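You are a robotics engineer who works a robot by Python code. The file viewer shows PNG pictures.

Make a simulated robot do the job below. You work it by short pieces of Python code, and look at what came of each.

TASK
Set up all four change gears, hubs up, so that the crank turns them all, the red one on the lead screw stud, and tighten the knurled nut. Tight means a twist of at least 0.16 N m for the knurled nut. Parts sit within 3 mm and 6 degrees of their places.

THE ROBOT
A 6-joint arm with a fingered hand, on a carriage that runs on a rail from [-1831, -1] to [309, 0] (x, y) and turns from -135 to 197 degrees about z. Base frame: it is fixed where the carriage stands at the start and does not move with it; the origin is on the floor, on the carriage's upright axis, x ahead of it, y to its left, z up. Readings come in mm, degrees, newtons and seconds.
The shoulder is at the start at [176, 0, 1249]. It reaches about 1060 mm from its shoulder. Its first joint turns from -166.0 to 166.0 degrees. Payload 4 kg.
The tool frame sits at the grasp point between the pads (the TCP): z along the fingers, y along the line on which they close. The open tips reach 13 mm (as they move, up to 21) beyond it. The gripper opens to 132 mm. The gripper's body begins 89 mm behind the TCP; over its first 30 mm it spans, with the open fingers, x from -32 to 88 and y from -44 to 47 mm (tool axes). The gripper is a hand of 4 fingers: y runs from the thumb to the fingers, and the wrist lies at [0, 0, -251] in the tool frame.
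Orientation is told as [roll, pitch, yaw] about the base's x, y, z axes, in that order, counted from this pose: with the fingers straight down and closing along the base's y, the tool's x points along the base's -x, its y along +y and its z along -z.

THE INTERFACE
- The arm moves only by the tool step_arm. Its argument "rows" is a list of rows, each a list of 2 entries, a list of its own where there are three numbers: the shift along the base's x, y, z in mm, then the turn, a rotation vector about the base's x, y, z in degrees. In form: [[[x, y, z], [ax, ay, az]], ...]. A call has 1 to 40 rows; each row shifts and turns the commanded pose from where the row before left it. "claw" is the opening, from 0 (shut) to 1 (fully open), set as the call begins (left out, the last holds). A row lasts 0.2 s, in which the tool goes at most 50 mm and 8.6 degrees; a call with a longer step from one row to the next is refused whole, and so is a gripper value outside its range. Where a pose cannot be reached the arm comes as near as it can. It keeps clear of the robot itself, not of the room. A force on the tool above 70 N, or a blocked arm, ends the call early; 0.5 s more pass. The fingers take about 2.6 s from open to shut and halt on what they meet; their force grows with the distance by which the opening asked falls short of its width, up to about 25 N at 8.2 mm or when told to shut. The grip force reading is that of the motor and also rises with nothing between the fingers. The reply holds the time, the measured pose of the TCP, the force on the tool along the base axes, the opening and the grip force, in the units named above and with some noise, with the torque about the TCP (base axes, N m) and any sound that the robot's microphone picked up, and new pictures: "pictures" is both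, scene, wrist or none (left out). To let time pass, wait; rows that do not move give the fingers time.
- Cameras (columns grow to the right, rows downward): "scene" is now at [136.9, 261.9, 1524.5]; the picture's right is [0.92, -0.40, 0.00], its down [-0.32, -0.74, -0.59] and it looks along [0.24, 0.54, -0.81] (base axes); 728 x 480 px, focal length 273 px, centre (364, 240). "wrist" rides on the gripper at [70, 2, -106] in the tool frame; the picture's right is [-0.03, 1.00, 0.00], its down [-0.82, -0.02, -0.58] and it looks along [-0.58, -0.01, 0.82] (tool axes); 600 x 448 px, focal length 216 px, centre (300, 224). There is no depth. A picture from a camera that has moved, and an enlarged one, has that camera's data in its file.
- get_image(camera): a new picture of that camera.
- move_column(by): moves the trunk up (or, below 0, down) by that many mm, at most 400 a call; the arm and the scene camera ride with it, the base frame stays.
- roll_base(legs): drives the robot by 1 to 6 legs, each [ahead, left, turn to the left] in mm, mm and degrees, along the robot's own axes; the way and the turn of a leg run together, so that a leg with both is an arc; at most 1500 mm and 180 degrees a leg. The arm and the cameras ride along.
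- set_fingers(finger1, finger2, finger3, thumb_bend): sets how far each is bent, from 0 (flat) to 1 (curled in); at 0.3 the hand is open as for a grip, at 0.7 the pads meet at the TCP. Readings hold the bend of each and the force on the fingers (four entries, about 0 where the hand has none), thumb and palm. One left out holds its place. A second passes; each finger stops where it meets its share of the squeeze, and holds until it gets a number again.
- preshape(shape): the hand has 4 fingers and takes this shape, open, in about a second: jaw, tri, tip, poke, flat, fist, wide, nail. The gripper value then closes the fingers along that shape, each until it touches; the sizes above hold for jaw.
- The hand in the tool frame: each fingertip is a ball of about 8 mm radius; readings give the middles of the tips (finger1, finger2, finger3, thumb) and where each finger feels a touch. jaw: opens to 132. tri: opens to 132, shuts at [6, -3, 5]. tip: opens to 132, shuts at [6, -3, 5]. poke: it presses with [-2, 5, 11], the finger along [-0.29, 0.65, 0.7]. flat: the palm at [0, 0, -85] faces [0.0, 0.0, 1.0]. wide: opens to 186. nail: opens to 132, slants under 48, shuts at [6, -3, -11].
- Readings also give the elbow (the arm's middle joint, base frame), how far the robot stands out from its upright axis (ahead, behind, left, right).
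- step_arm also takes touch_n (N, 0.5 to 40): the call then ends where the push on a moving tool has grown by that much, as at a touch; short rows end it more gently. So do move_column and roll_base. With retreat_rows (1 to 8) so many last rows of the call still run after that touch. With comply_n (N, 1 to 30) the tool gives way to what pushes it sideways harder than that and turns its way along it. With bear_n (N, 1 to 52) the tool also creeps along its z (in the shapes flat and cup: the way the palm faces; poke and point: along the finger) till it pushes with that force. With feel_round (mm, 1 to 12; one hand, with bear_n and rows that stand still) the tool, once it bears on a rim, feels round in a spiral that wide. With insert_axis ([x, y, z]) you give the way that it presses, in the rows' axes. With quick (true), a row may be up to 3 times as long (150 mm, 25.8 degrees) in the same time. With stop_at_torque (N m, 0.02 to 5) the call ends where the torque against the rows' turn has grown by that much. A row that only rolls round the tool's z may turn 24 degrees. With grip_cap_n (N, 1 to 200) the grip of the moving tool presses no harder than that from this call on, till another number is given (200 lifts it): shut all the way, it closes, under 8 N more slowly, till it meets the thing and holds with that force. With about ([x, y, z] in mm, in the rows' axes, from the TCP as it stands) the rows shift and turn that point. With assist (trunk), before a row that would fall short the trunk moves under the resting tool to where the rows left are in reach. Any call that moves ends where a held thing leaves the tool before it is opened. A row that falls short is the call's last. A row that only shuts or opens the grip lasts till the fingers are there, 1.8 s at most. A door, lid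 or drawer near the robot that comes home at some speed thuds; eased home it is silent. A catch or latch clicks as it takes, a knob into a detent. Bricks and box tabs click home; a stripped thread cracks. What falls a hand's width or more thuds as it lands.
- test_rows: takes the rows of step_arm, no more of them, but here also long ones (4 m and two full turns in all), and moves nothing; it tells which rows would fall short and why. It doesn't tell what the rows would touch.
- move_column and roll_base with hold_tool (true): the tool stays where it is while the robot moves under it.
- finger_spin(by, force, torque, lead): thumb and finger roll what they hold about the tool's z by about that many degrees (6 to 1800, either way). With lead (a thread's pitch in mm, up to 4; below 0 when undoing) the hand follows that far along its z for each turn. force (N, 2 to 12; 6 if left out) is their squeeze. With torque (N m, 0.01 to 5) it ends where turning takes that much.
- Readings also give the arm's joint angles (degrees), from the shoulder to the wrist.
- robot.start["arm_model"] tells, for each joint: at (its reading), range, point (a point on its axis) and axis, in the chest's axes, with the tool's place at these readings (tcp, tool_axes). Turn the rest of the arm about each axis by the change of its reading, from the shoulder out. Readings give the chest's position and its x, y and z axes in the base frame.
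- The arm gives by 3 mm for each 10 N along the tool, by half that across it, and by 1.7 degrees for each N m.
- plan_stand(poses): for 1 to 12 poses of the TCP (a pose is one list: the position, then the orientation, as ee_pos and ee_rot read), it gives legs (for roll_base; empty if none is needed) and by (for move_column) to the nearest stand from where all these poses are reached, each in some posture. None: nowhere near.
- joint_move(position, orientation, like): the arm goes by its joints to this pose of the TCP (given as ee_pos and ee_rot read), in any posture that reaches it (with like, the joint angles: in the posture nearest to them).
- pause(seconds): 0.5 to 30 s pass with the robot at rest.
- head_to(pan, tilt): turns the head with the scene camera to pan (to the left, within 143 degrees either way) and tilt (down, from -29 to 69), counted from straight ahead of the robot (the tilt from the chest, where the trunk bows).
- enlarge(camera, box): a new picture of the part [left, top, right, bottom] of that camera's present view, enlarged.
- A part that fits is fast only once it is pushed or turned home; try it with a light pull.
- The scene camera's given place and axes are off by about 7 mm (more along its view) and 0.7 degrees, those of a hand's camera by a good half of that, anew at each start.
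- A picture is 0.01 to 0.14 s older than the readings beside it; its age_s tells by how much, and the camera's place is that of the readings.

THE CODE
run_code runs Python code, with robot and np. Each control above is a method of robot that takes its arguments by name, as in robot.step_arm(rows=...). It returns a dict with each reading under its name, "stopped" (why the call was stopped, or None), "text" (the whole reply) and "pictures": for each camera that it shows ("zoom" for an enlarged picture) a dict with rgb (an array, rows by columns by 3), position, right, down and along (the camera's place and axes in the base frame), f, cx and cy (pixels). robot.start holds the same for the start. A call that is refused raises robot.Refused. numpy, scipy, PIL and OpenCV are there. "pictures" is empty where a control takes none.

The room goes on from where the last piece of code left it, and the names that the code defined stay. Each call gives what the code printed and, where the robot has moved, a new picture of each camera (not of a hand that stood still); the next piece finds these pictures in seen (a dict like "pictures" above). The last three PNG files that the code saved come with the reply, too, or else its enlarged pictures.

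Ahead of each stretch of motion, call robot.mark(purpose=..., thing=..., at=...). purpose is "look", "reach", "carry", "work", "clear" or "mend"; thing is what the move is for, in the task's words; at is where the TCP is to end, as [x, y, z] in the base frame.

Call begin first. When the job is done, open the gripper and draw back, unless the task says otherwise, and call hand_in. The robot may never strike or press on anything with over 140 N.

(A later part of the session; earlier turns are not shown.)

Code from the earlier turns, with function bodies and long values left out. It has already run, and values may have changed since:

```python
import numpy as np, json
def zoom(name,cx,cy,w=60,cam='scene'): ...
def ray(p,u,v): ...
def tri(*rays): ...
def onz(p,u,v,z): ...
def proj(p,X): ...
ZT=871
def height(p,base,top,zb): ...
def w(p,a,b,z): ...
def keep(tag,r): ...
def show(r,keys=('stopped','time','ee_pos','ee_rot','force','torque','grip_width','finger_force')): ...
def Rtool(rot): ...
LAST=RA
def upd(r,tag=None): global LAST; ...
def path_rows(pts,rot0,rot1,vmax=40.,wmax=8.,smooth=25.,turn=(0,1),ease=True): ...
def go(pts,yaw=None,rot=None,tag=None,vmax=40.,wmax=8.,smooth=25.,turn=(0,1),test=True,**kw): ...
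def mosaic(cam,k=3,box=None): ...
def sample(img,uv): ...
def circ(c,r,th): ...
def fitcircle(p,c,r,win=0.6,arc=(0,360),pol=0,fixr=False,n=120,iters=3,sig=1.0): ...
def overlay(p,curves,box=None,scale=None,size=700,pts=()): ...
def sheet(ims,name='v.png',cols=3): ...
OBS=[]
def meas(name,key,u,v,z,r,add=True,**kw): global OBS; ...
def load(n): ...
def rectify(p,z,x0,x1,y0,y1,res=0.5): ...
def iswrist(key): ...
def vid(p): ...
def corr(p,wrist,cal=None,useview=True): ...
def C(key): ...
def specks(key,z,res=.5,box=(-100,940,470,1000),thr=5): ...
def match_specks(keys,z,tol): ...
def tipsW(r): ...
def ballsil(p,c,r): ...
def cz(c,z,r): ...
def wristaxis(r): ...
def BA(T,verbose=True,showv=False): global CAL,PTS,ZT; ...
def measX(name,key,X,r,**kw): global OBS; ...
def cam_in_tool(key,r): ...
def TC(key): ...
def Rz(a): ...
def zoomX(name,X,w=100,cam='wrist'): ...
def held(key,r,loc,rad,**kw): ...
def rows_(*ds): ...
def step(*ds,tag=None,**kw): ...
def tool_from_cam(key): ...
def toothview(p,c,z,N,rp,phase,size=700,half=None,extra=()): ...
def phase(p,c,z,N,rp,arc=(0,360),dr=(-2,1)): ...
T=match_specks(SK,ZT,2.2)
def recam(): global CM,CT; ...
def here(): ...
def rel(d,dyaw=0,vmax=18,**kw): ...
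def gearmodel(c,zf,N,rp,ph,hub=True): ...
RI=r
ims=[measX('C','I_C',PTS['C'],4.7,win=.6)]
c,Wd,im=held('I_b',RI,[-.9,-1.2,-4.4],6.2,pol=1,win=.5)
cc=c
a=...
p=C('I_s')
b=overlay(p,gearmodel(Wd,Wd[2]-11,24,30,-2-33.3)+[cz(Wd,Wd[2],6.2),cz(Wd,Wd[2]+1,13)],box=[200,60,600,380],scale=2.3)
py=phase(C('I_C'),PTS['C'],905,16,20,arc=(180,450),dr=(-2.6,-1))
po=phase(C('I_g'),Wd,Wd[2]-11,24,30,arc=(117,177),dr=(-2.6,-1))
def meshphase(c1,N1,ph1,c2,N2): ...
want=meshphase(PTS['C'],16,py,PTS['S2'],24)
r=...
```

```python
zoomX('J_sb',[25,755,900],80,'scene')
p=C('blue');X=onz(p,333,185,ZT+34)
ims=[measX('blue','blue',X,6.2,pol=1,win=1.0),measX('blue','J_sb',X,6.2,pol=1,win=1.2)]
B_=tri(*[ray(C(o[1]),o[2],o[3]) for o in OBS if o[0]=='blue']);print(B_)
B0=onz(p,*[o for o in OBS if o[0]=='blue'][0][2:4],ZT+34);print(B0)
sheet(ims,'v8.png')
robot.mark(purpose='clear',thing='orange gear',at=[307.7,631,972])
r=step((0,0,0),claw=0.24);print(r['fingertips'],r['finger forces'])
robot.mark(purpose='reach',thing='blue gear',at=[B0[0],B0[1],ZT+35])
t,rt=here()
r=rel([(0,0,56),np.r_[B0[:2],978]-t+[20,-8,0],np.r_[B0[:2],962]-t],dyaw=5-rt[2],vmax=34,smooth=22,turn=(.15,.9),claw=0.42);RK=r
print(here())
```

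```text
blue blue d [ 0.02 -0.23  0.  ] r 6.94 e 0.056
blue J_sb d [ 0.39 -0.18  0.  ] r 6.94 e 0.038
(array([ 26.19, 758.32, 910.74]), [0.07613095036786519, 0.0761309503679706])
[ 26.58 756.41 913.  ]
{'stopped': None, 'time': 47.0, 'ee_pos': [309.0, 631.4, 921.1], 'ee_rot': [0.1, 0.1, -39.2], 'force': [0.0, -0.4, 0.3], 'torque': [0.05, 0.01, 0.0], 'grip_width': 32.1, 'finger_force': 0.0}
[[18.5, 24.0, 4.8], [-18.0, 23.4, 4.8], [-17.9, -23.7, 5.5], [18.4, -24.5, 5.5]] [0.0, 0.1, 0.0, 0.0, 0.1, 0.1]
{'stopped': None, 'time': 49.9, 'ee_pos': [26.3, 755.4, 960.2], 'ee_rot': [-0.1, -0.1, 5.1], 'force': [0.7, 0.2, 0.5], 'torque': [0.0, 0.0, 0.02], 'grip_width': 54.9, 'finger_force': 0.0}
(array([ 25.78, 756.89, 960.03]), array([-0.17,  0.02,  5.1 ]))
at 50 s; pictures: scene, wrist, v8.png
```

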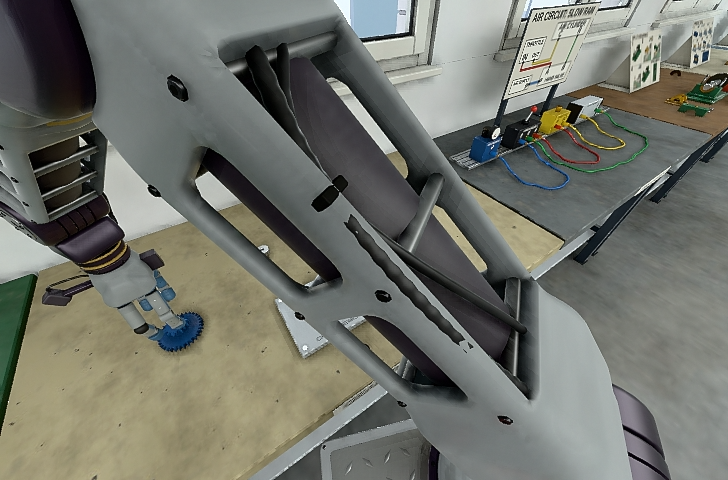

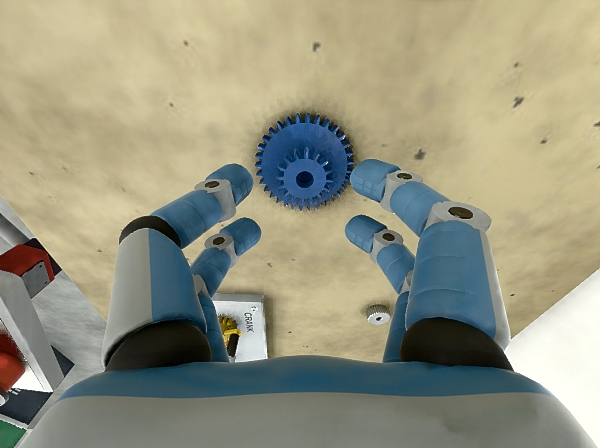

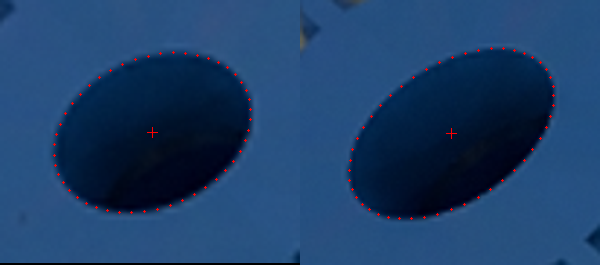

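```python
zoomX('K_b',[26,758,897],150);zoomX('K_b2',[26,758,911],100)
im=measX('blue','K_b2',[26.2,758.3,911],7.0,win=.6)
B_=tri(*[ray(C(o[1]),o[2],o[3]) for o in OBS if o[0]=='blue']);print(B_);B=B_[0]
p=C('K_b')
pb=phase(p,B,ZT+10,32,40,dr=(-2.6,-1));ps=phase(p,B,B[2],16,20,dr=(-2.6,-1));print(pb,ps)
sheet([toothview(p,B,ZT+10,32,40,pb),toothview(p,B,B[2],16,20,ps),im],'v9.png')
p=C('blue');a=overlay(p,[cz(B,ZT+10,36.9),cz(B,B[2],16.9),cz(B,B[2]-10,22.5),cz(B,ZT,42.5)],box=[160,60,580,420],scale=2)
a.save('v10.png')
```

```text
blue K_b2 d [-0.87  0.92  0.  ] r 6.95 e 0.012
(array([ 25.91, 759.26, 909.64]), [0.12209214114237658, 0.10602410755157203, 0.03506029992402555])
0.022450514476467738 -0.17516027997612135
at 50 s; pictures: v10.png
```

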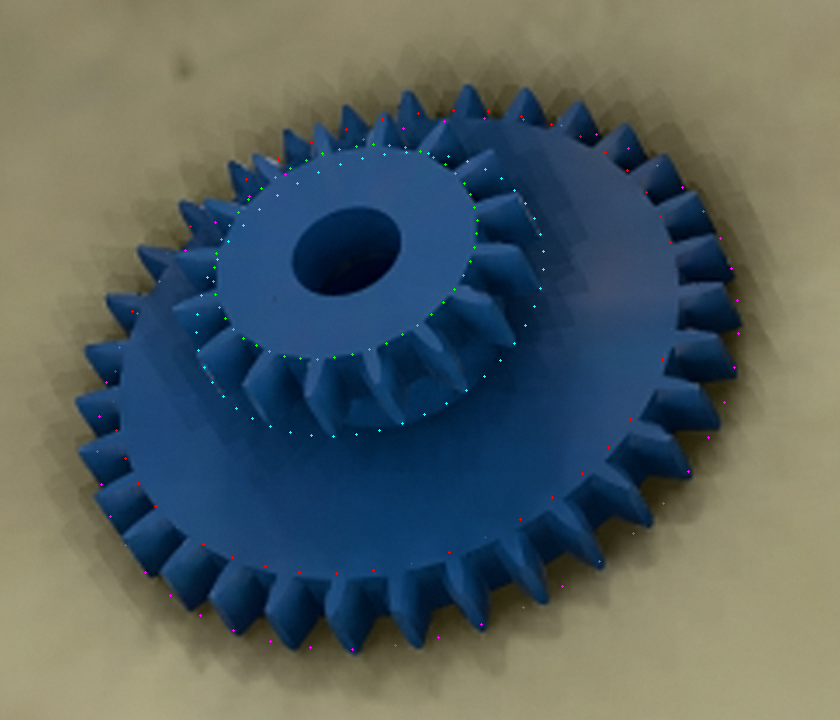

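View /workdir/runs/start0/v9.png

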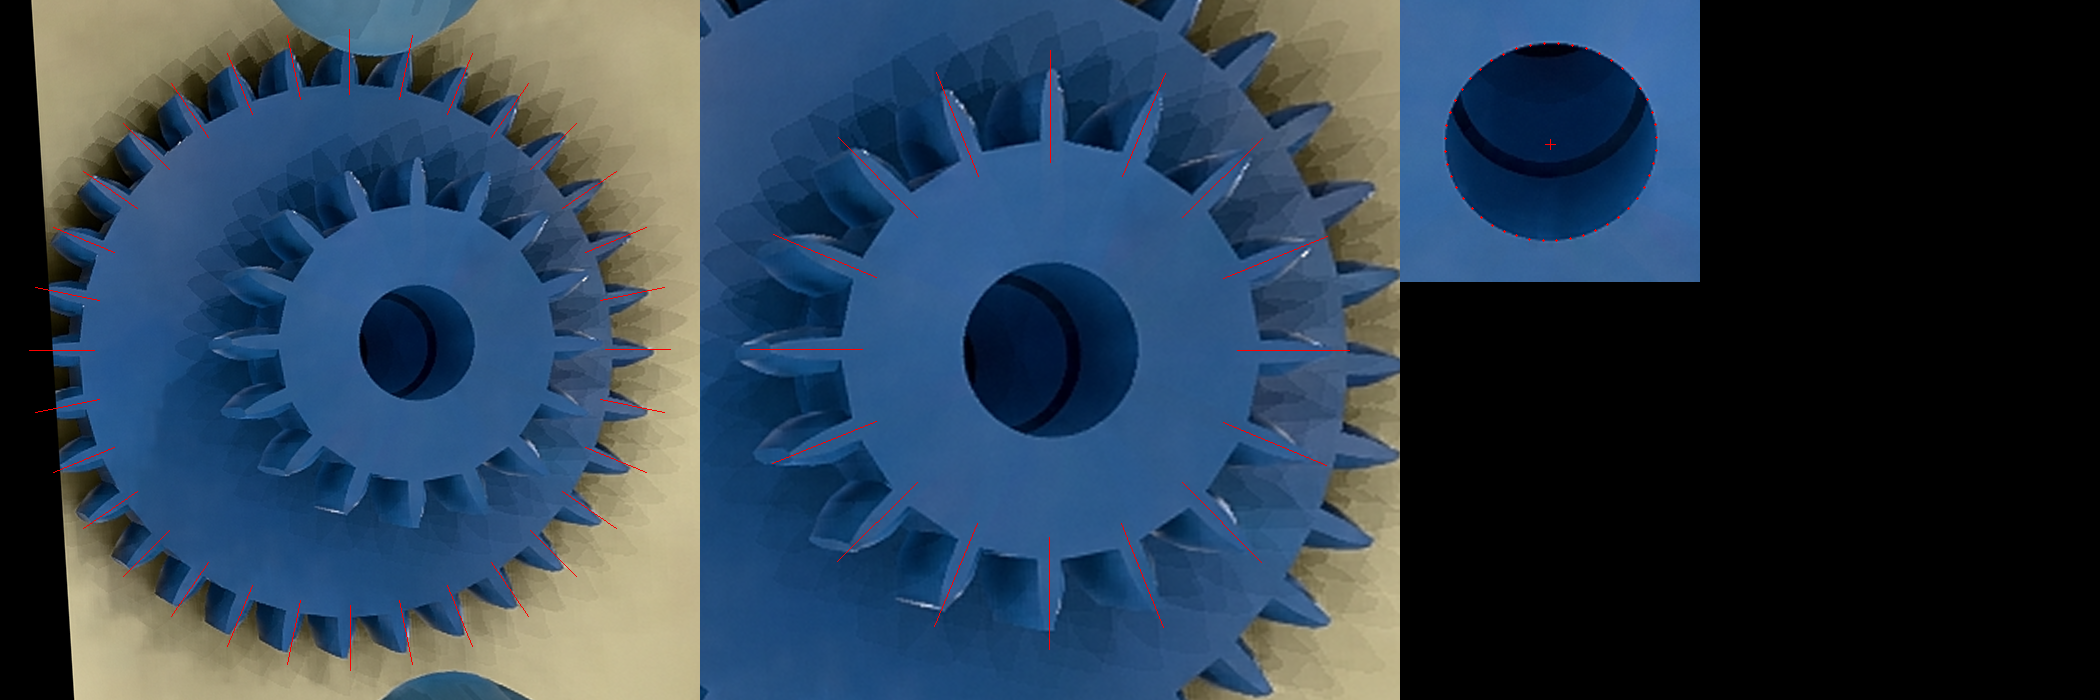

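```python
t,rt=here();G=np.r_[B[:2],909.5];d=G-t
r=rel([(d[0],d[1],-22),d],dyaw=11.2-rt[2],vmax=14,turn=(0,.6),claw=0.36);print(here(),r['finger forces'])
RL=r;zoomX('L_b',B,100);im=measX('blue','L_b',B,6.95,win=1.0)
t,rt=here();d=G-t;print(d)
if np.linalg.norm(d)<2.5:
    r=robot.step_arm(rows=[[[0,0,0],[0,0,0]]]*5,claw=0.0,grip_cap_n=18);upd(r);print(r['text'])
    zoomX('L1_g',B+[0,0,-10],200)
```

```text
{'stopped': None, 'time': 51.2, 'ee_pos': [25.9, 759.2, 909.9], 'ee_rot': [0.1, 0.3, 11.2], 'force': [0.3, 0.1, 0.2], 'torque': [-0.02, 0.01, -0.01], 'grip_width': 47.4, 'finger_force': 0.1}
(array([ 25.97, 760.02, 909.89]), array([ 0.14,  0.29, 11.18])) [0.1, 0.0, 0.1, 0.0, 0.0, 0.0]
blue L_b d [-0.29 -0.4   0.  ] r 7.02 e 0.009
[-0.06 -0.75 -0.39]
time: 53.3
ee_pos: [26.3, 759.1, 909.9]
ee_rot: [0.1, 0.3, 11.1]
force: [0.2, 0.2, 0.0]
mean force: [0.32, 0.2, 0.11]
torque: [-0.01, -0.02, -0.02]
grip_width: 25.9
finger_force: 14.4
shape: tri
bend: [0.65, 0.66, 0.63, 0.62]
finger forces: [13.5, 11.3, 11.4, 0.1, 10.9, 0.0]
fingertips: [[18.0, 16.9, 3.9], [-17.6, 15.8, 3.0], [-17.6, -20.0, 4.2], [19.6, -18.3, 4.3]]
touch: [[17.3, 13.7, 2.9], [-16.2, 11.7, 3.7], [-16.7, -15.0, 3.9], [18.2, -14.7, 3.7]]
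joint angles: [-53.5, 41.8, 0.0, 94.8, 0.3, 43.1, 20.9]
elbow: [185.7, 514.8, 1405.7]
joints allow a turn about the tool's z of: [150.0, -190.0]
trunk travel left (down, up): [-433.0, 195.0]
robot x, y, heading: [252.8, -3.9, 69.0]
stands out: [690.0, 959.0, 2203.0, 315.0]
chest position: [349.3, 251.0, 1116.8]
chest axes: [[0.3612, 0.9325, 0.0], [-0.9325, 0.3612, 0.0], [0.0, 0.0, 1.0]]
head pan, tilt: [-11.9, 44.9]
at 53 s; pictures: scene, wrist, 231_zoom.png, 235_zoom.png
```

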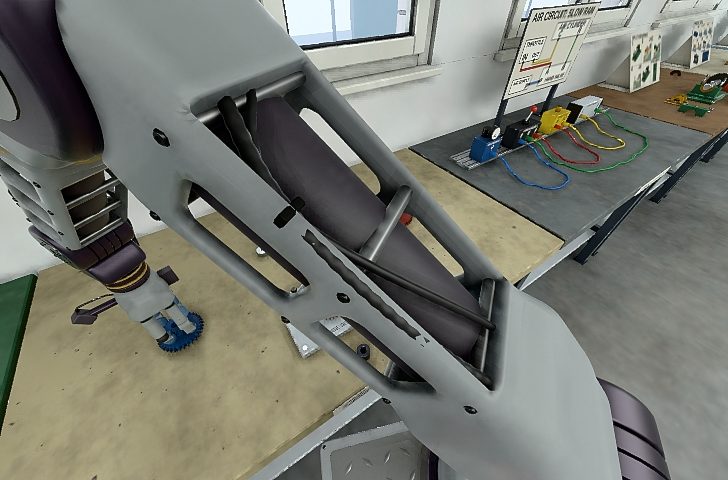

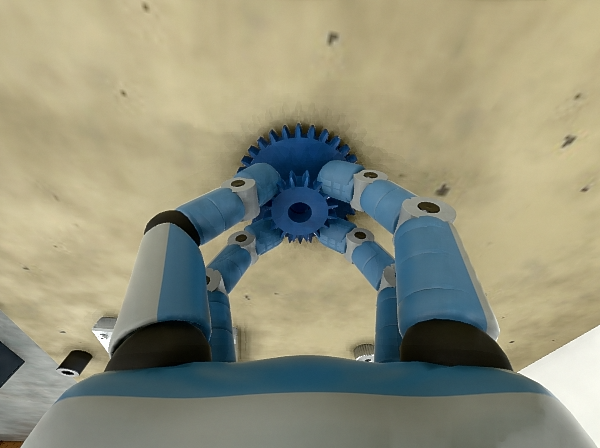

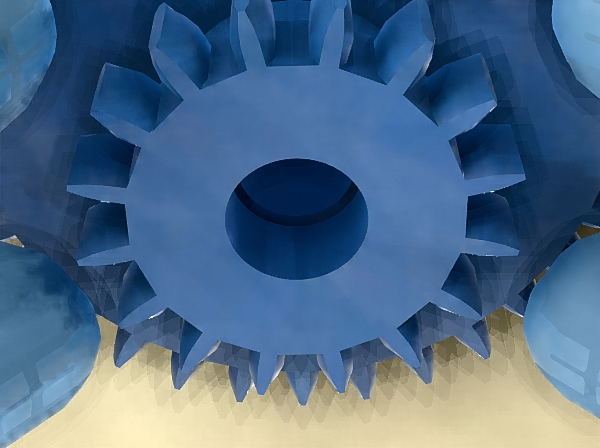

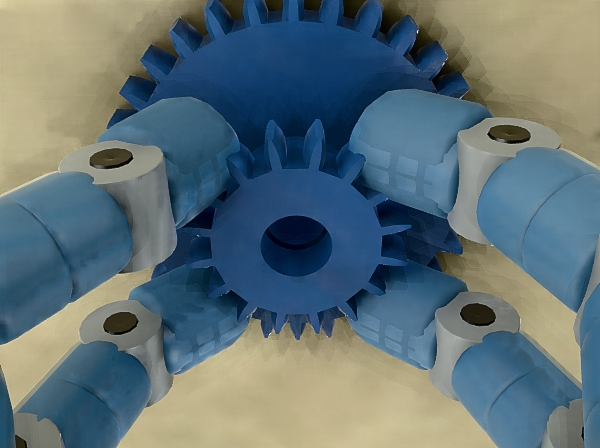

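```python
RL1=LAST
c,Wd,im=held('L1_g',RL1,[-.3,-1.2,0],7.0,win=.8)
cB=c.copy()
t,rt=here();yaw=8.2
tgt=np.r_[(PTS['S3']-Rz(yaw)@cB)[:2],976]
robot.mark(purpose='carry',thing='blue gear',at=[tgt[0],tgt[1],926])
r=step((0,0,3),(0,0,8))
t,rt=here()
r=rel([(6,-2,45),np.r_[t[0]+110,t[1]-32,995]-t,tgt-t+[-45,13,19],tgt-t],dyaw=yaw-rt[2],vmax=32,smooth=30);RM=r
print(here(),r['finger forces'])
zoomX('M_g',here()[0]+Rz(yaw)@[-10,0,-12],200);zoomX('M_b',here()[0],100);zoomX('M_o',PTS['S2']+[0,0,-15],160);zoomX('M_s',PTS['S3']+[-10,0,10],110,'scene')
```

```text
L1_g in hand [-1.36 -1.36  0.  ] r 7.009 e 0.023 base [ 25.22 758.36 910.  ]
{'stopped': None, 'time': 54.2, 'ee_pos': [26.1, 758.8, 921.0], 'ee_rot': [0.1, 0.3, 11.2], 'force': [0.5, 0.7, -4.6], 'torque': [0.0, -0.01, -0.01], 'grip_width': 25.9, 'finger_force': 18.2}
{'stopped': None, 'time': 58.1, 'ee_pos': [372.8, 657.8, 974.2], 'ee_rot': [-0.1, 0.2, 8.4], 'force': [0.8, 0.0, -4.9], 'torque': [0.01, -0.01, 0.01], 'grip_width': 26.0, 'finger_force': 18.0}
(array([372.56, 658.92, 975.64]), array([-0.09,  0.17,  8.24])) [20.2, 14.3, 16.7, 0.0, 16.0, 0.0]
at 58 s; pictures: scene, wrist, 247_zoom.png, 249_zoom.png, 251_zoom.png
```

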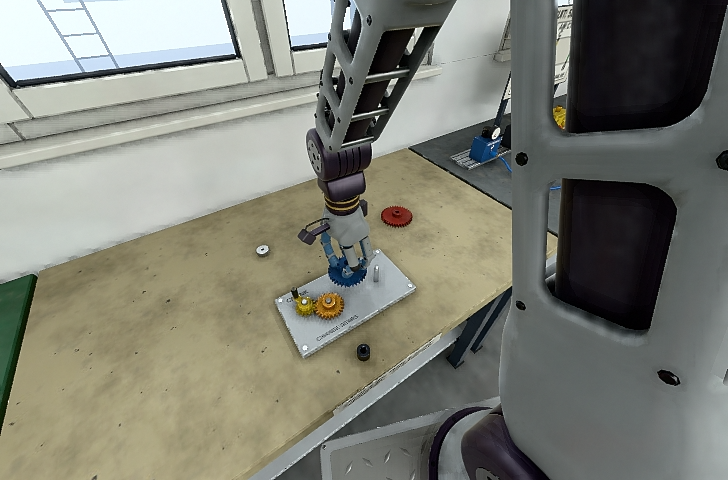

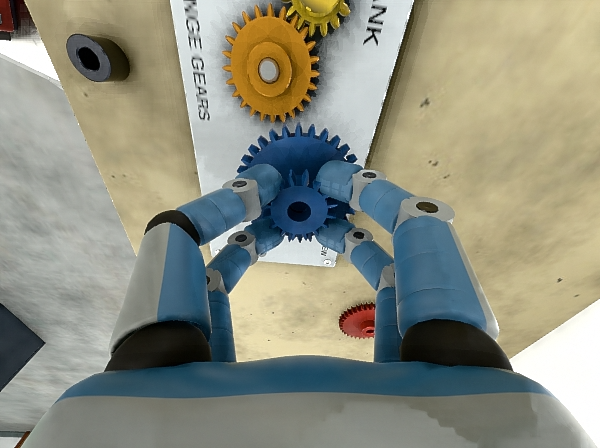

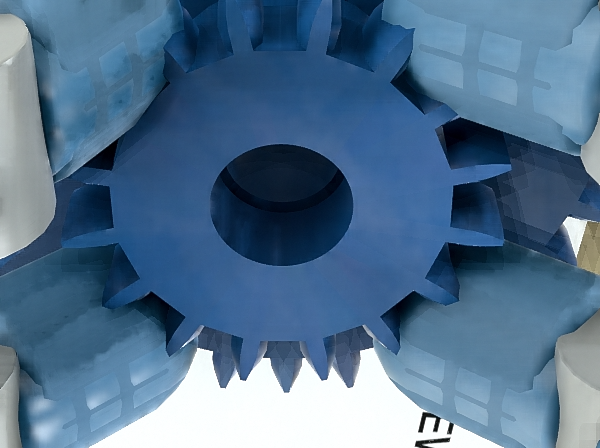

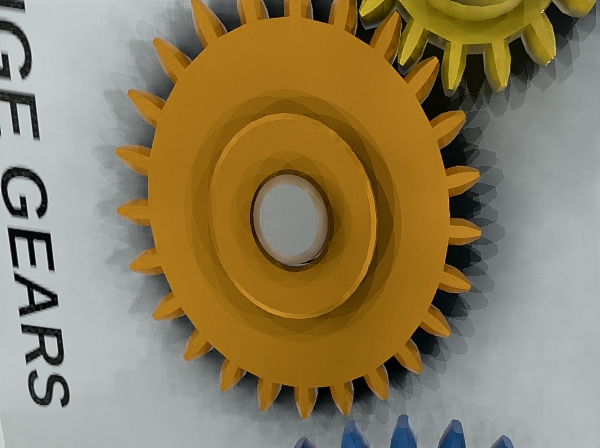

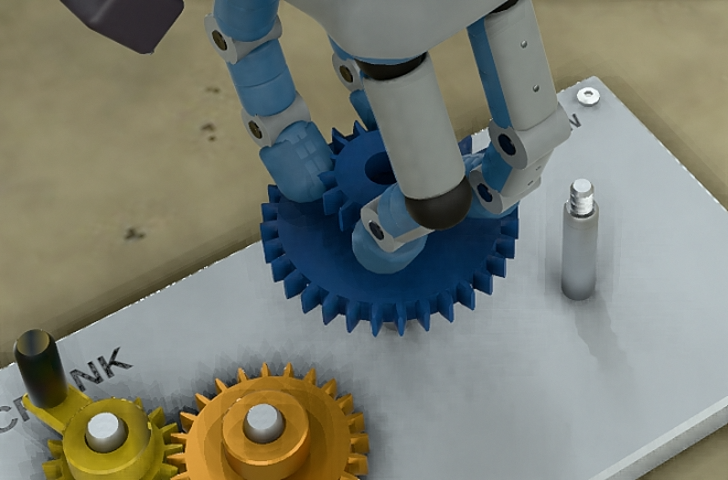

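```python
zoomX('M_S2',PTS['S2']);zoomX('M_sp',[314,511,895])
ims=[measX('S2','M_S2',PTS['S2'],4.7,win=.6)]
c,Wd,im=held('M_b',RM,cB,7.0,win=.8);ims.append(im)
print('to go',PTS['S3']-Wd)
po=phase(C('M_o'),PTS['S2'],905,24,30,dr=(-2.6,-1));pb=phase(C('M_g'),Wd,Wd[2]-21,32,40,arc=(165.5,210.5),dr=(-2.6,-1))
want=meshphase(PTS['S2'],24,po,PTS['S3'],32);print(po,pb,want)
p=C('M_s');b=overlay(p,gearmodel(Wd,Wd[2]-21,32,40,pb)+[cz(Wd,Wd[2],7)],box=[230,90,560,360],scale=2.3)
sheet([toothview(C('M_o'),PTS['S2'],905,24,30,po,size=620),toothview(C('M_g'),Wd,Wd[2]-21,32,40,pb,size=700),b],'v11.png')
p=C('M_sp');X=onz(p,*proj(p,[314,511,900]),900)
sheet(ims+[overlay(p,[cz([314,511],900,6.2),cz([314,511],900,12.5)],size=300)],'v12.png')
```

```text
S2 M_S2 d [-0.43 -0.23  0.  ] r 4.72 e 0.010
M_b in hand [-2.03 -1.75  0.  ] r 6.978 e 0.014 base [370.81 656.9  975.65]
to go [  0.35   0.65 -40.72]
3.836325895210241 -4.101718161793697 8.427071606913842
at 58 s; pictures: v12.png
```

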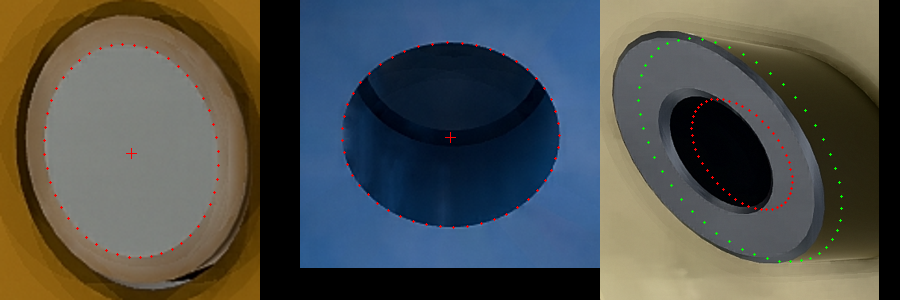

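View /workdir/runs/start0/v11.png

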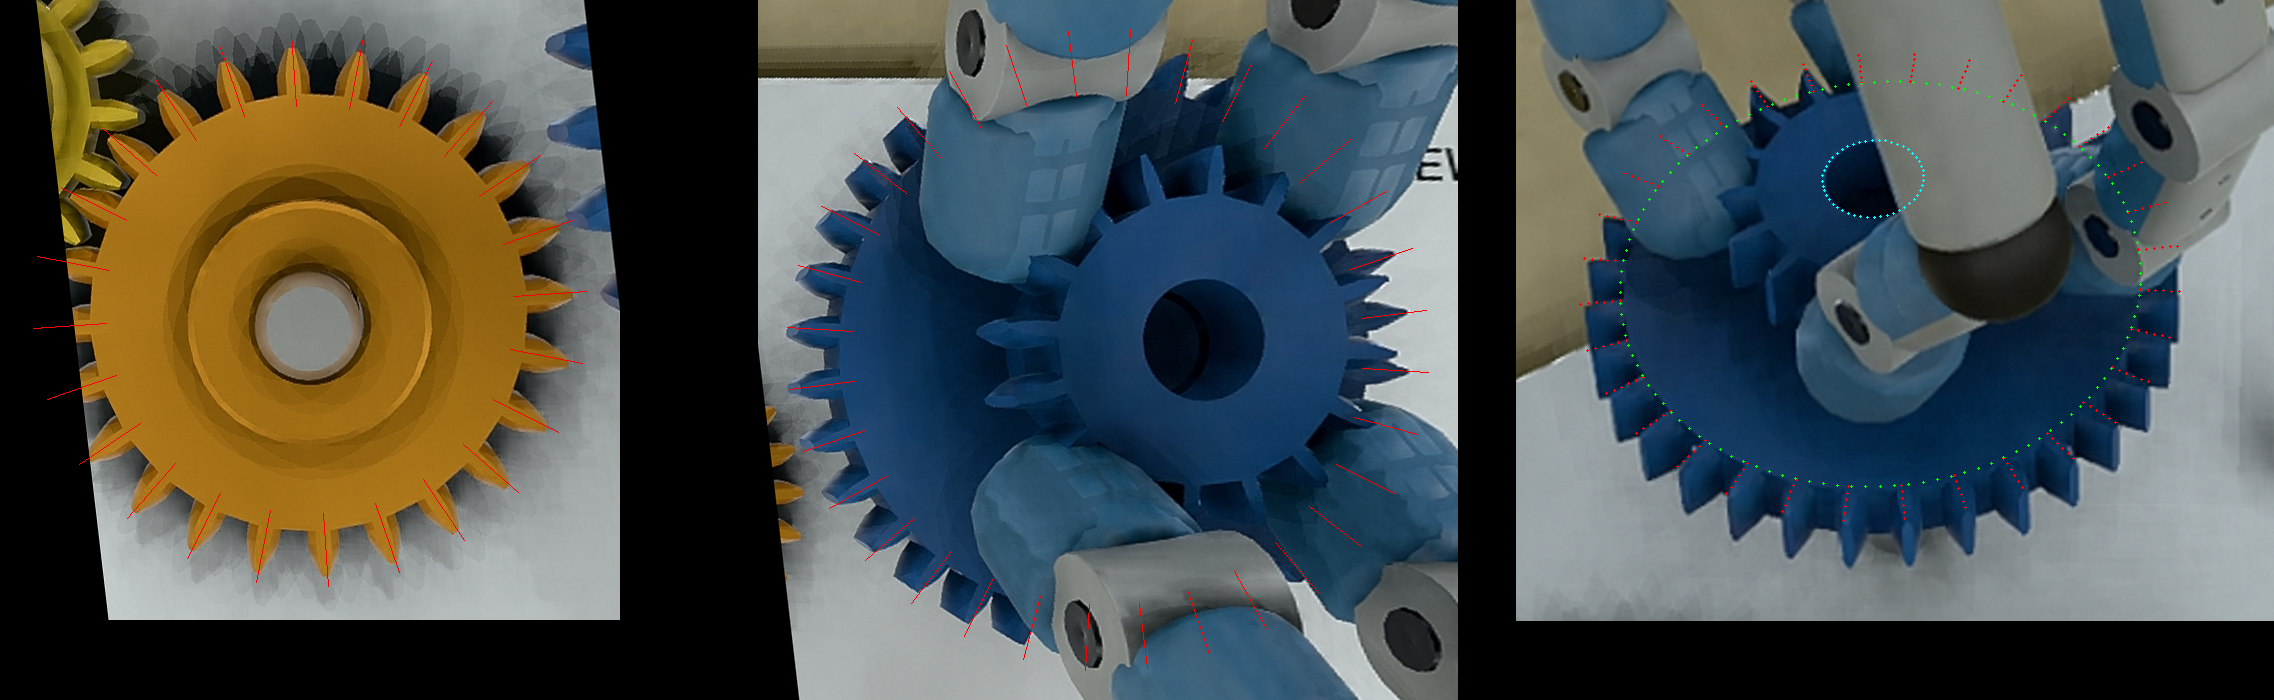

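```python
r=step((.1,.5,-3,1.3),(0,0,-4),(0,0,-3),(0,0,-3),*[(0,0,-4.5)]*5,(0,0,-3),(0,0,-3),(0,0,-3),(0,0,-2.5),(0,0,-2),(0,0,-1.5),(0,0,-1),(0,0,-1),(0,0,-1),(0,0,-1),touch_n=9);RN=r
print(here(),r['finger forces'],r.get('touch'))
zoomX('N_g',here()[0]+Rz(9)@[-22,0,-12],220);zoomX('N_s',PTS['S3']+[-10,0,-20],110,'scene')
```

```text
{'stopped': "stopped in row 17: the force on the tool changed by as much as was asked; the commanded pose now lies on the row's line, as far along as the tool got", 'time': 62.0, 'ee_pos': [373.3, 658.5, 925.6], 'ee_rot': [0.0, 0.1, 9.6], 'force': [-0.3, -0.8, -2.4], 'torque': [-0.02, 0.04, -0.02], 'grip_width': 25.9, 'finger_force': 18.3}
(array([372.87, 660.06, 926.75]), array([-0.1 ,  0.16,  9.62])) [22.7, 14.4, 18.1, 0.1, 17.6, 0.1] [[17.5, 13.2, 4.1], [-17.0, 11.1, 3.6], [-16.1, -15.7, 4.5], [18.2, -14.1, 3.6]]
at 62 s; pictures: scene, wrist, 261_zoom.png, 263_zoom.png
```

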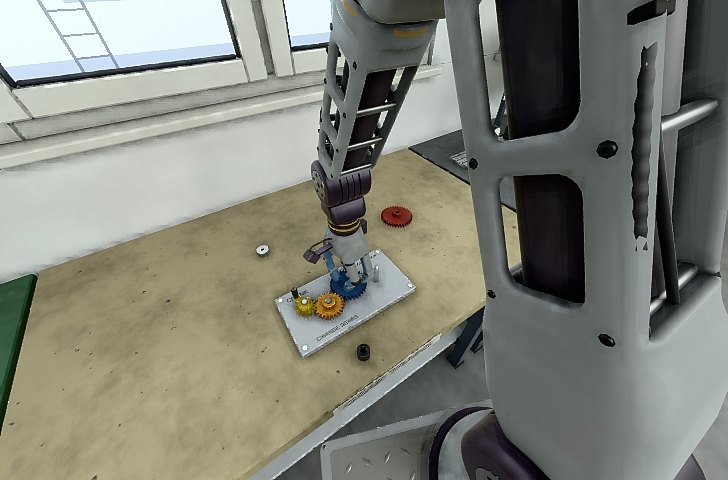

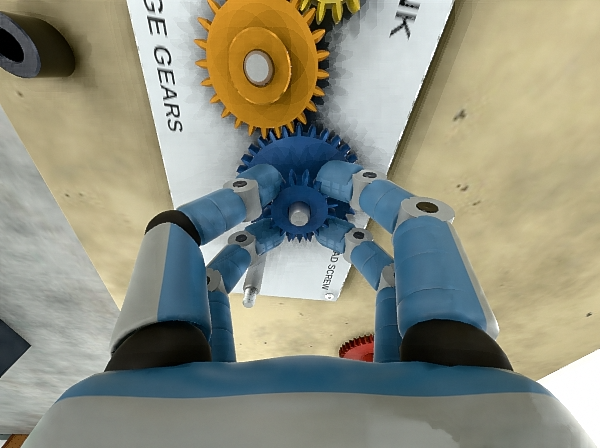

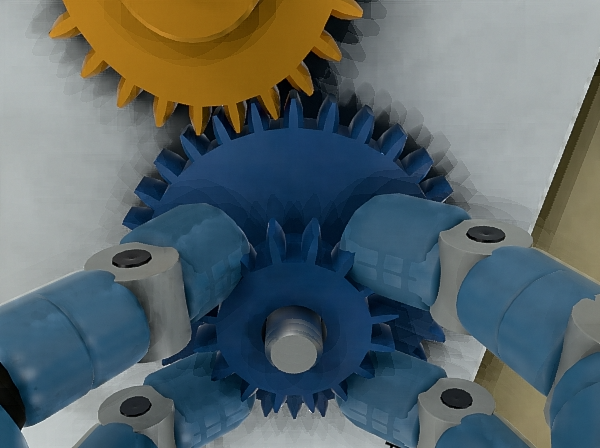

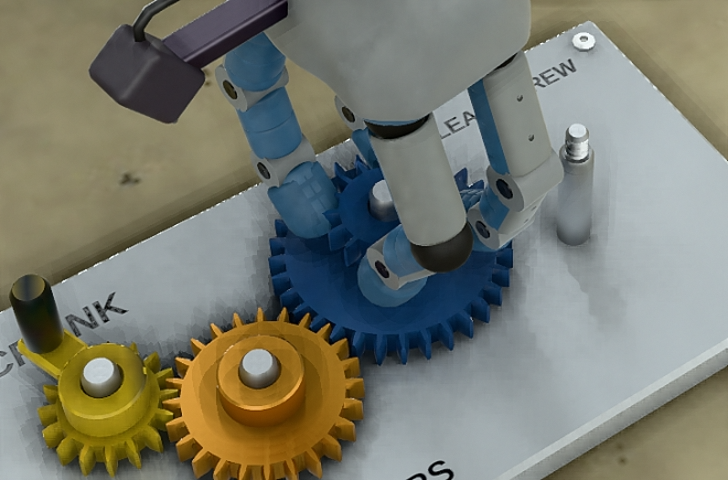

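```python
zoomX('N_L',[431,634,950]);zoomX('N_S2',PTS['S2'])
zoomX('N_sL',[431,634,935],60,'scene');zoomX('N_ssp',[314,510,892],60,'scene')
X=tri(ray(C('A_w_l'),112,281),ray(C('A_s_st'),578,108),ray(C('studs'),578,132));print(X);X=X[0]
ims=[measX('L',k,X,3.0,win=.5) for k in ('A_w_l','N_L','N_sL','A_s_st')]
measX('S2','N_S2',PTS['S2'],4.7,win=.6)
X=np.array([314.3,508.4,899.5])
ims+=[measX('sp',k,X,6.2,win=.8,pol=1) for k in ('M_sp','N_ssp','A_s_sp','org')]
sheet(ims,'v13.png',cols=4)
```

```text
(array([431.08, 632.75, 950.73]), [0.0057767831548750405, 0.14003517804643956, 0.14567985740264508])
L A_w_l d [0.26 0.1  0.  ] r 3.09 e 0.058
L N_L d [-0.35  0.55  0.  ] r 2.96 e 0.023
L N_sL d [ 0.11 -0.04  0.  ] r 2.94 e 0.034
L A_s_st d [ 0.09 -0.17  0.  ] r 2.90 e 0.047
S2 N_S2 d [-0.25  0.54  0.  ] r 4.68 e 0.006
sp M_sp d [-0.25 -0.5   0.  ] r 6.31 e 0.040
sp N_ssp d [0.51 0.53 0.  ] r 6.41 e 0.045
sp A_s_sp d [0.32 0.49 0.  ] r 6.40 e 0.047
sp org d [0.6  0.59 0.  ] r 6.46 e 0.028
at 62 s; pictures: v13.png
```

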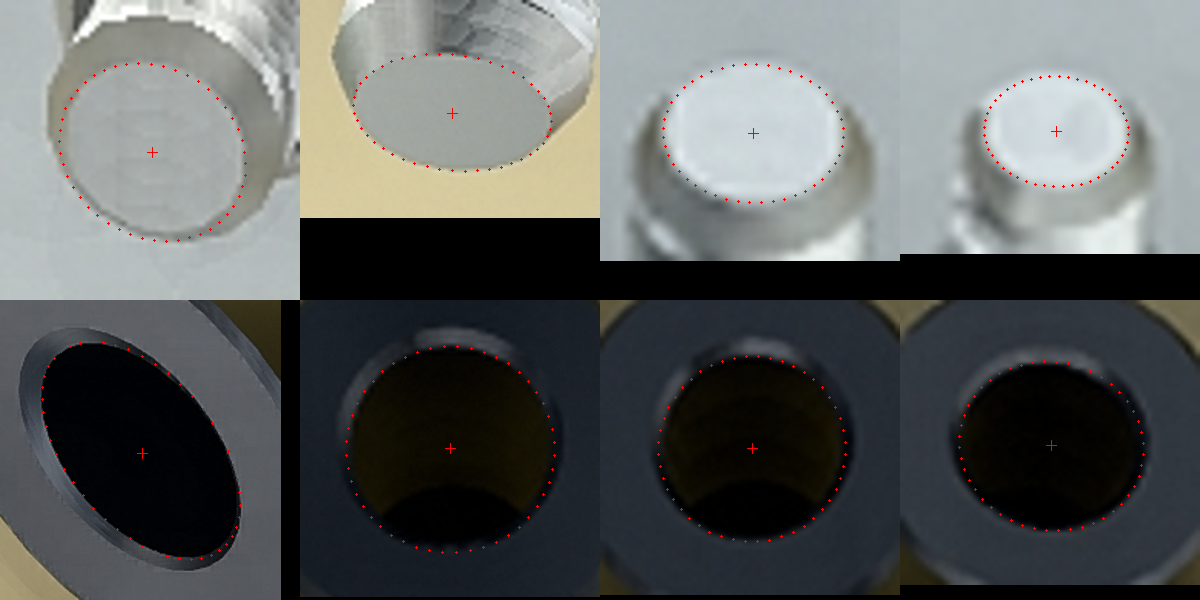

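```python
OBS=[o for o in OBS if not (o[0]=='L' and o[1]=='A_w_l')]
T=T[::2];BA(T);recam()
SP=PTS['sp']
robot.mark(purpose='clear',thing='blue gear',at=[373,660,1020])
r=step((0,0,0),claw=0.35);print(r['fingertips'],r['finger forces'])
r=robot.move_column(by=95);upd(r);show(r);print(r['chest position'],r['joint angles'],here())
yaw=0
G=np.r_[(SP+Rz(yaw)@[18,0,0])[:2],ZT+19]
t,rt=here();d=G-t
print(robot.test_rows(rows=[[list(d*[.5,.5,.25]),[0,0,-5]]]*2+[[list(d*[0,0,.5]),[0,0,0]]])['text'])
for q in [(622,803,904),(243,884,894)]:
    print(robot.test_rows(rows=[[list((np.array(q)-t)/3),[0,0,-5]]]*3)['text'])
```

```text
cost 102.93026463276935 191 ZT 878.9998059717684 0.04999002649175871
w [-1.63  0.63  0.14 -0.12 -0.    0.15] [0.12 0.16 0.14 0.04 0.03 0.03]
s [ 4.58 -2.5  -7.82  0.24 -0.01  0.52] [0.68 0.75 0.52 0.09 0.08 0.07]
 view [ 304.   650.6 1033.6] [ 0.11 -0.31 -0.01 -0.06 -0.01 -0.01]
 view [ 481.2  599.2 1047.5] [-0.35  0.01  0.15  0.01  0.08  0.01]
C [263.24 655.66 922.1 ] [0.12 0.13 0.16]
L [431.19 632.88 950.62] [0.17 0.16 0.22]
S2 [306.48 630.77 921.94] [0.1  0.11 0.22]
S3 [371.11 657.62 934.99] [0.13 0.14 0.24]
blue [ 25.89 759.13 909.67] [0.21 0.17 0.36]
hand [560.28 558.91 928.84] [0.18 0.14 0.17]
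org [183.43 558.18 900.25] [0.13 0.12 0.17]
scr1 [487.21 577.04 897.78] [0.13 0.13 0.19]
scr3 [224.28 576.64 898.23] [0.12 0.11 0.17]
sp [314.58 508.75 900.27] [0.13 0.13 0.22]
yel [536.86 570.12 900.04] [0.17 0.14 0.19]
B_w_y {'hand': 0.13}
CT [  69.22    0.36 -106.91]
{'stopped': None, 'time': 63.6, 'ee_pos': [372.9, 658.7, 925.1], 'ee_rot': [0.0, 0.2, 9.6], 'force': [0.2, 0.6, 0.2], 'torque': [-0.02, 0.04, 0.0], 'grip_width': 47.0, 'finger_force': 0.0}
[[18.1, 31.0, 4.3], [-17.9, 30.5, 6.4], [-17.9, -30.6, 4.6], [18.9, -31.5, 4.9]] [0.0, 0.0, 0.0, 0.0, 0.0, 0.0]
{'stopped': None, 'time': 65.4, 'ee_pos': [373.6, 657.8, 1021.2], 'ee_rot': [0.0, 0.2, 9.6], 'force': [0.4, -0.8, -0.9], 'torque': [0.03, 0.01, -0.03], 'grip_width': 47.0, 'finger_force': 0.0}
[326.8, 194.4, 1212.0] [-15.4, 27.7, 0.0, 120.1, 0.3, 32.3, -15.6] (array([ 373.3 ,  659.18, 1020.73]), array([-0.14,  0.1 ,  9.6 ]))
every row is in reach
fingertips at the last pose, as now bent (base frame): [[314.0, 540.0, 893.0], [350.0, 540.0, 892.0], [350.0, 478.0, 893.0], [313.0, 478.0, 893.0]]
every row is in reach
fingertips at the last pose, as now bent (base frame): [[607.0, 835.0, 899.0], [643.0, 832.0, 898.0], [637.0, 770.0, 899.0], [600.0, 774.0, 899.0]]
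every row is in reach
fingertips at the last pose, as now bent (base frame): [[228.0, 916.0, 889.0], [264.0, 913.0, 888.0], [258.0, 851.0, 889.0], [221.0, 855.0, 889.0]]
at 65 s; pictures: scene, wrist
```

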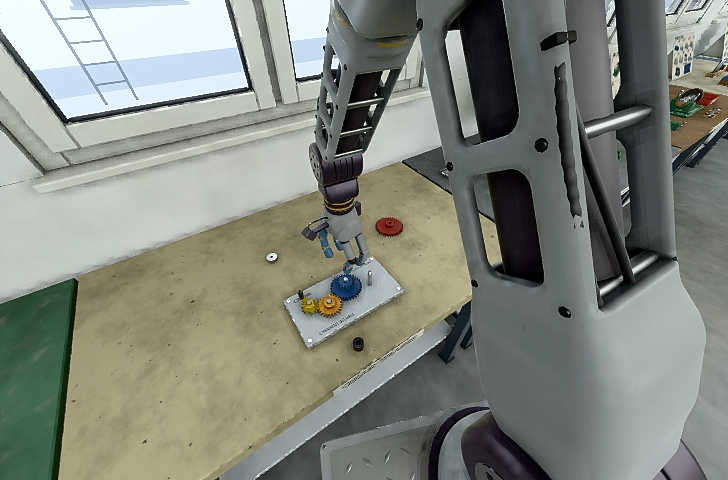

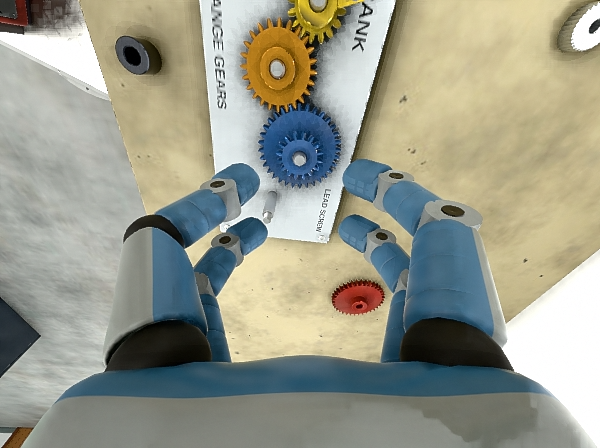

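```python
RO=LAST
zoomX('O_b',PTS['S3']+[0,0,-15],130);zoomX('O_r',[622,803,895],100);zoomX('O_n',[243,884,890],100);zoomX('O_sr',[622,803,895],60,'scene');zoomX('O_sn',[243,884,890],60,'scene');zoomX('O_L',PTS['L']+[0,0,-15],100)
G=np.r_[(SP+[18,0,0])[:2],ZT+19.5]
robot.mark(purpose='reach',thing='black spacer',at=list(G))
t,rt=here();d=G-t
r=rel([d+[3,10,62],d+[0,0,22],d+[0,0,6]],dyaw=0-rt[2],vmax=30,smooth=25,turn=(0,.7))
t,rt=here();d=G-t;print(d)
r=step(d*[.7,.7,.55],d*[.3,.3,.45],touch_n=4);print(here(),r['fingertips'])
RP=r;zoomX('P_sp',SP,130)
measX('sp','P_sp',SP,6.3,pol=1,win=1.0);
```

```text
{'stopped': None, 'time': 67.5, 'ee_pos': [331.8, 508.3, 905.4], 'ee_rot': [0.3, 0.0, 0.2], 'force': [0.1, 0.3, 0.6], 'torque': [-0.01, 0.02, 0.02], 'grip_width': 47.0, 'finger_force': 0.0}
[ 2.01 -0.86 -6.52]
{'stopped': None, 'time': 68.3, 'ee_pos': [333.4, 508.6, 899.6], 'ee_rot': [0.3, 0.0, 0.2], 'force': [0.4, 0.6, 0.4], 'torque': [0.04, 0.0, 0.02], 'grip_width': 47.0, 'finger_force': 0.1}
(array([333.82, 508.52, 899.12]), array([ 0.17, -0.07,  0.32])) [[18.1, 31.0, 4.3], [-17.9, 30.5, 6.4], [-17.9, -30.6, 4.6], [19.0, -30.9, 5.3]]
sp P_sp d [-0.35 -0.1   0.  ] r 6.15 e 0.009
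at 68 s; pictures: scene, wrist, 290_zoom.png, 292_zoom.png, 299_zoom.png
```

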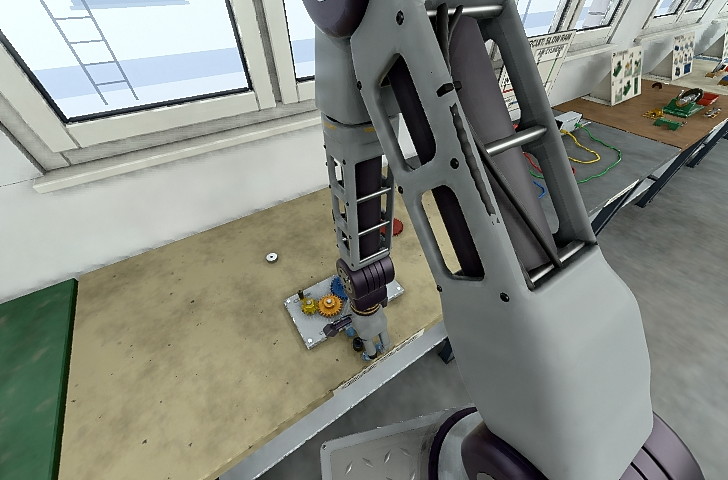

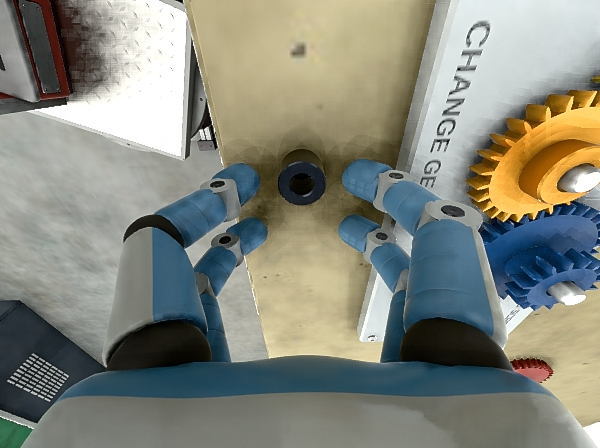

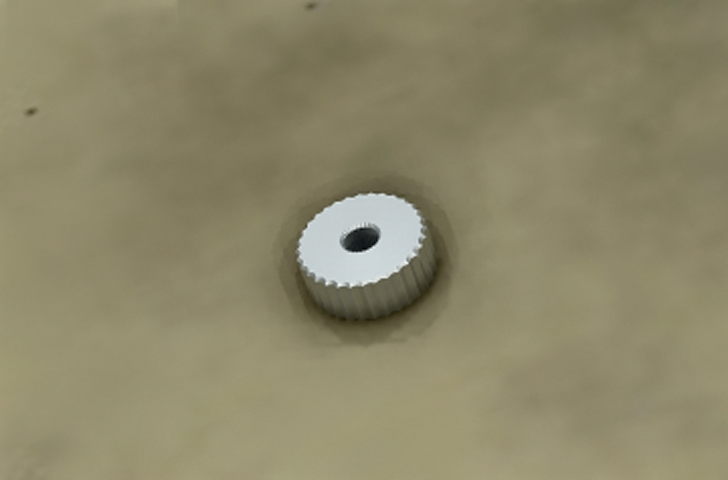

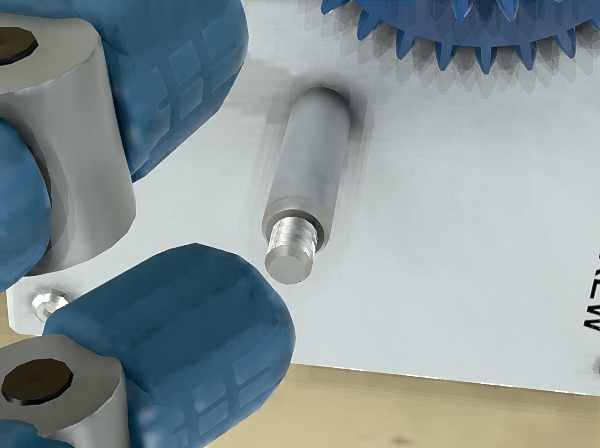

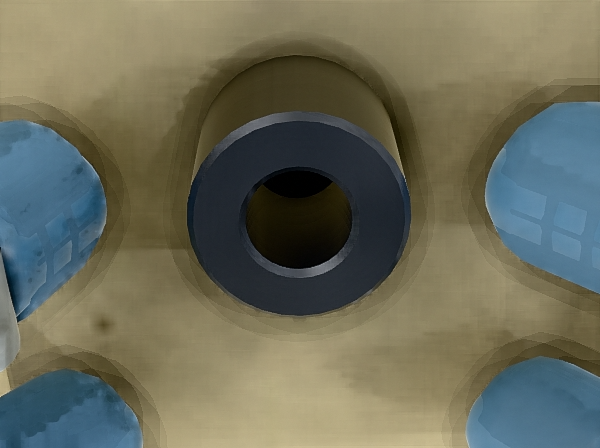

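```python
r=robot.step_arm(rows=[[[0,0,0],[0,0,0]]]*5,claw=0.0,grip_cap_n=10);upd(r);print(r['text'])
zoomX('P1_sp',SP,130);t,rt=here();print(t,rt)
c,Wd,im=held('P1_sp',r,[-19.5,0,SP[2]-t[2]],6.2,pol=1,win=.9);cS=c.copy()
```

```text
time: 70.6
ee_pos: [333.3, 508.5, 899.5]
ee_rot: [0.3, -0.1, 0.2]
force: [0.2, 0.0, 0.3]
mean force: [0.12, 0.01, 0.17]
torque: [0.01, 0.0, -0.01]
grip_width: 13.6
finger_force: 10.1
shape: tri
bend: [0.64, 0.72, 0.71, 0.63]
finger forces: [7.6, 0.1, 0.1, 0.1, 7.3, 0.0]
fingertips: [[18.2, 19.0, 4.2], [-17.6, 4.3, 5.5], [-17.9, -6.4, 5.7], [18.4, -17.9, 4.9]]
touch: [[19.2, 14.0, 4.5], -, -, [19.9, -12.0, 5.2]]
joint angles: [-20.0, 36.9, 0.0, 145.3, 1.0, -2.5, -2.5]
elbow: [332.2, 482.7, 1530.0]
joints allow a turn about the tool's z of: [190.0, -190.0]
trunk travel left (down, up): [-528.0, 100.0]
robot x, y, heading: [252.8, -3.9, 69.0]
stands out: [578.0, 959.0, 2203.0, 315.0]
chest position: [326.8, 194.7, 1211.9]
chest axes: [[0.3611, 0.9325, 0.0], [-0.9325, 0.3611, 0.0], [0.0, 0.0, 1.0]]
head pan, tilt: [-11.9, 44.9]
[333.73 508.53 899.03] [ 0.17 -0.08  0.33]
P1_sp in hand [-20.26   0.75   1.25] r 6.368 e 0.041 base [313.47 509.16 900.25]
at 71 s; pictures: scene, wrist, 303_zoom.png
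```

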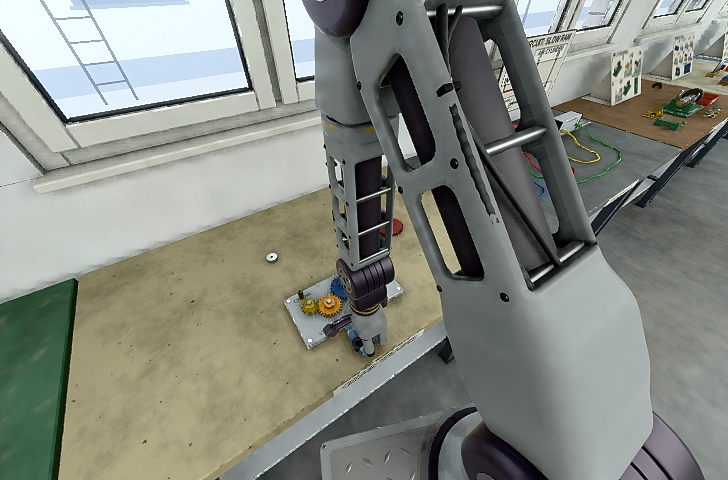

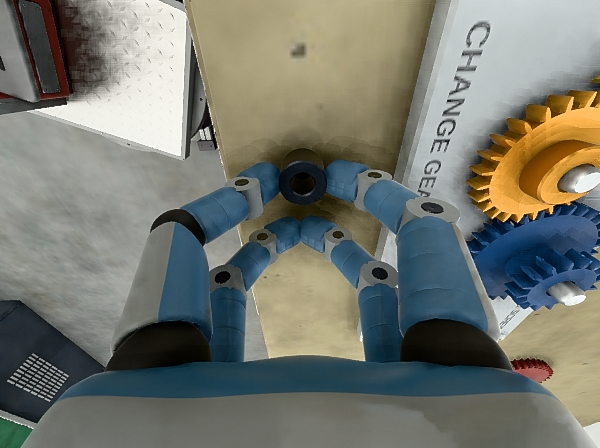

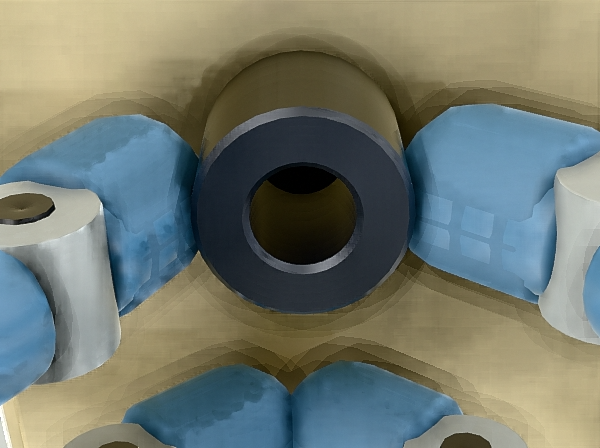

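```python
t,rt=here();yaw=-4
tgt=np.r_[(PTS['L']-Rz(yaw)@cS)[:2],980]
robot.mark(purpose='carry',thing='black spacer',at=[tgt[0],tgt[1],915])
r=rel([(0,0,30),tgt-t+[-40,-42,8],tgt-t],dyaw=yaw-rt[2],vmax=26,smooth=25);RQ=r
t,rt=here();print(t,rt,r['finger forces'])
zoomX('Q_sp',t+Rz(yaw)@[-22,0,-3],100);zoomX('Q_S3',PTS['S3']);zoomX('Q_s',PTS['L']+[0,0,5],60,'scene')
ims=[measX('S3','Q_S3',PTS['S3'],4.7,win=.6)]
c,Wd,im=held('Q_sp',RQ,cS,6.2,pol=1,win=.6);ims.append(im);print('to go',PTS['L']-Wd)
p=TC('Q_sp');a=overlay(p,[cz(c,c[2],6.2),cz(c,c[2]-20.4,6.2),cz(c,c[2],13),cz(c,c[2]-20.4,13)],box=[0,0,600,448],scale=1.5)
p=C('Q_s');b=overlay(p,[cz(Wd,Wd[2],6.2),cz(Wd,Wd[2]-20.4,13),cz(PTS['L'],PTS['L'][2],3),cz(PTS['L'],895,6)],box=[100,0,628,480],scale=1.4)
sheet([a,b],'v14.png')
```

```text
{'stopped': None, 'time': 73.4, 'ee_pos': [452.2, 631.0, 980.0], 'ee_rot': [0.0, -0.1, -4.2], 'force': [-0.6, -0.6, -0.7], 'torque': [-0.01, -0.03, 0.03], 'grip_width': 12.9, 'finger_force': 10.3}
[451.88 630.37 979.92] [-0.06 -0.14 -4.35] [8.1, 0.0, 0.1, 0.1, 8.2, 0.0]
S3 Q_S3 d [ 0.03 -0.39  0.  ] r 5.07 e 0.020
Q_sp in hand [-20.57   0.79   1.25] r 6.031 e 0.010 base [431.42 632.72 981.11]
to go [ -0.24   0.15 -30.49]
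at 73 s; pictures: scene, wrist, v14.png
```

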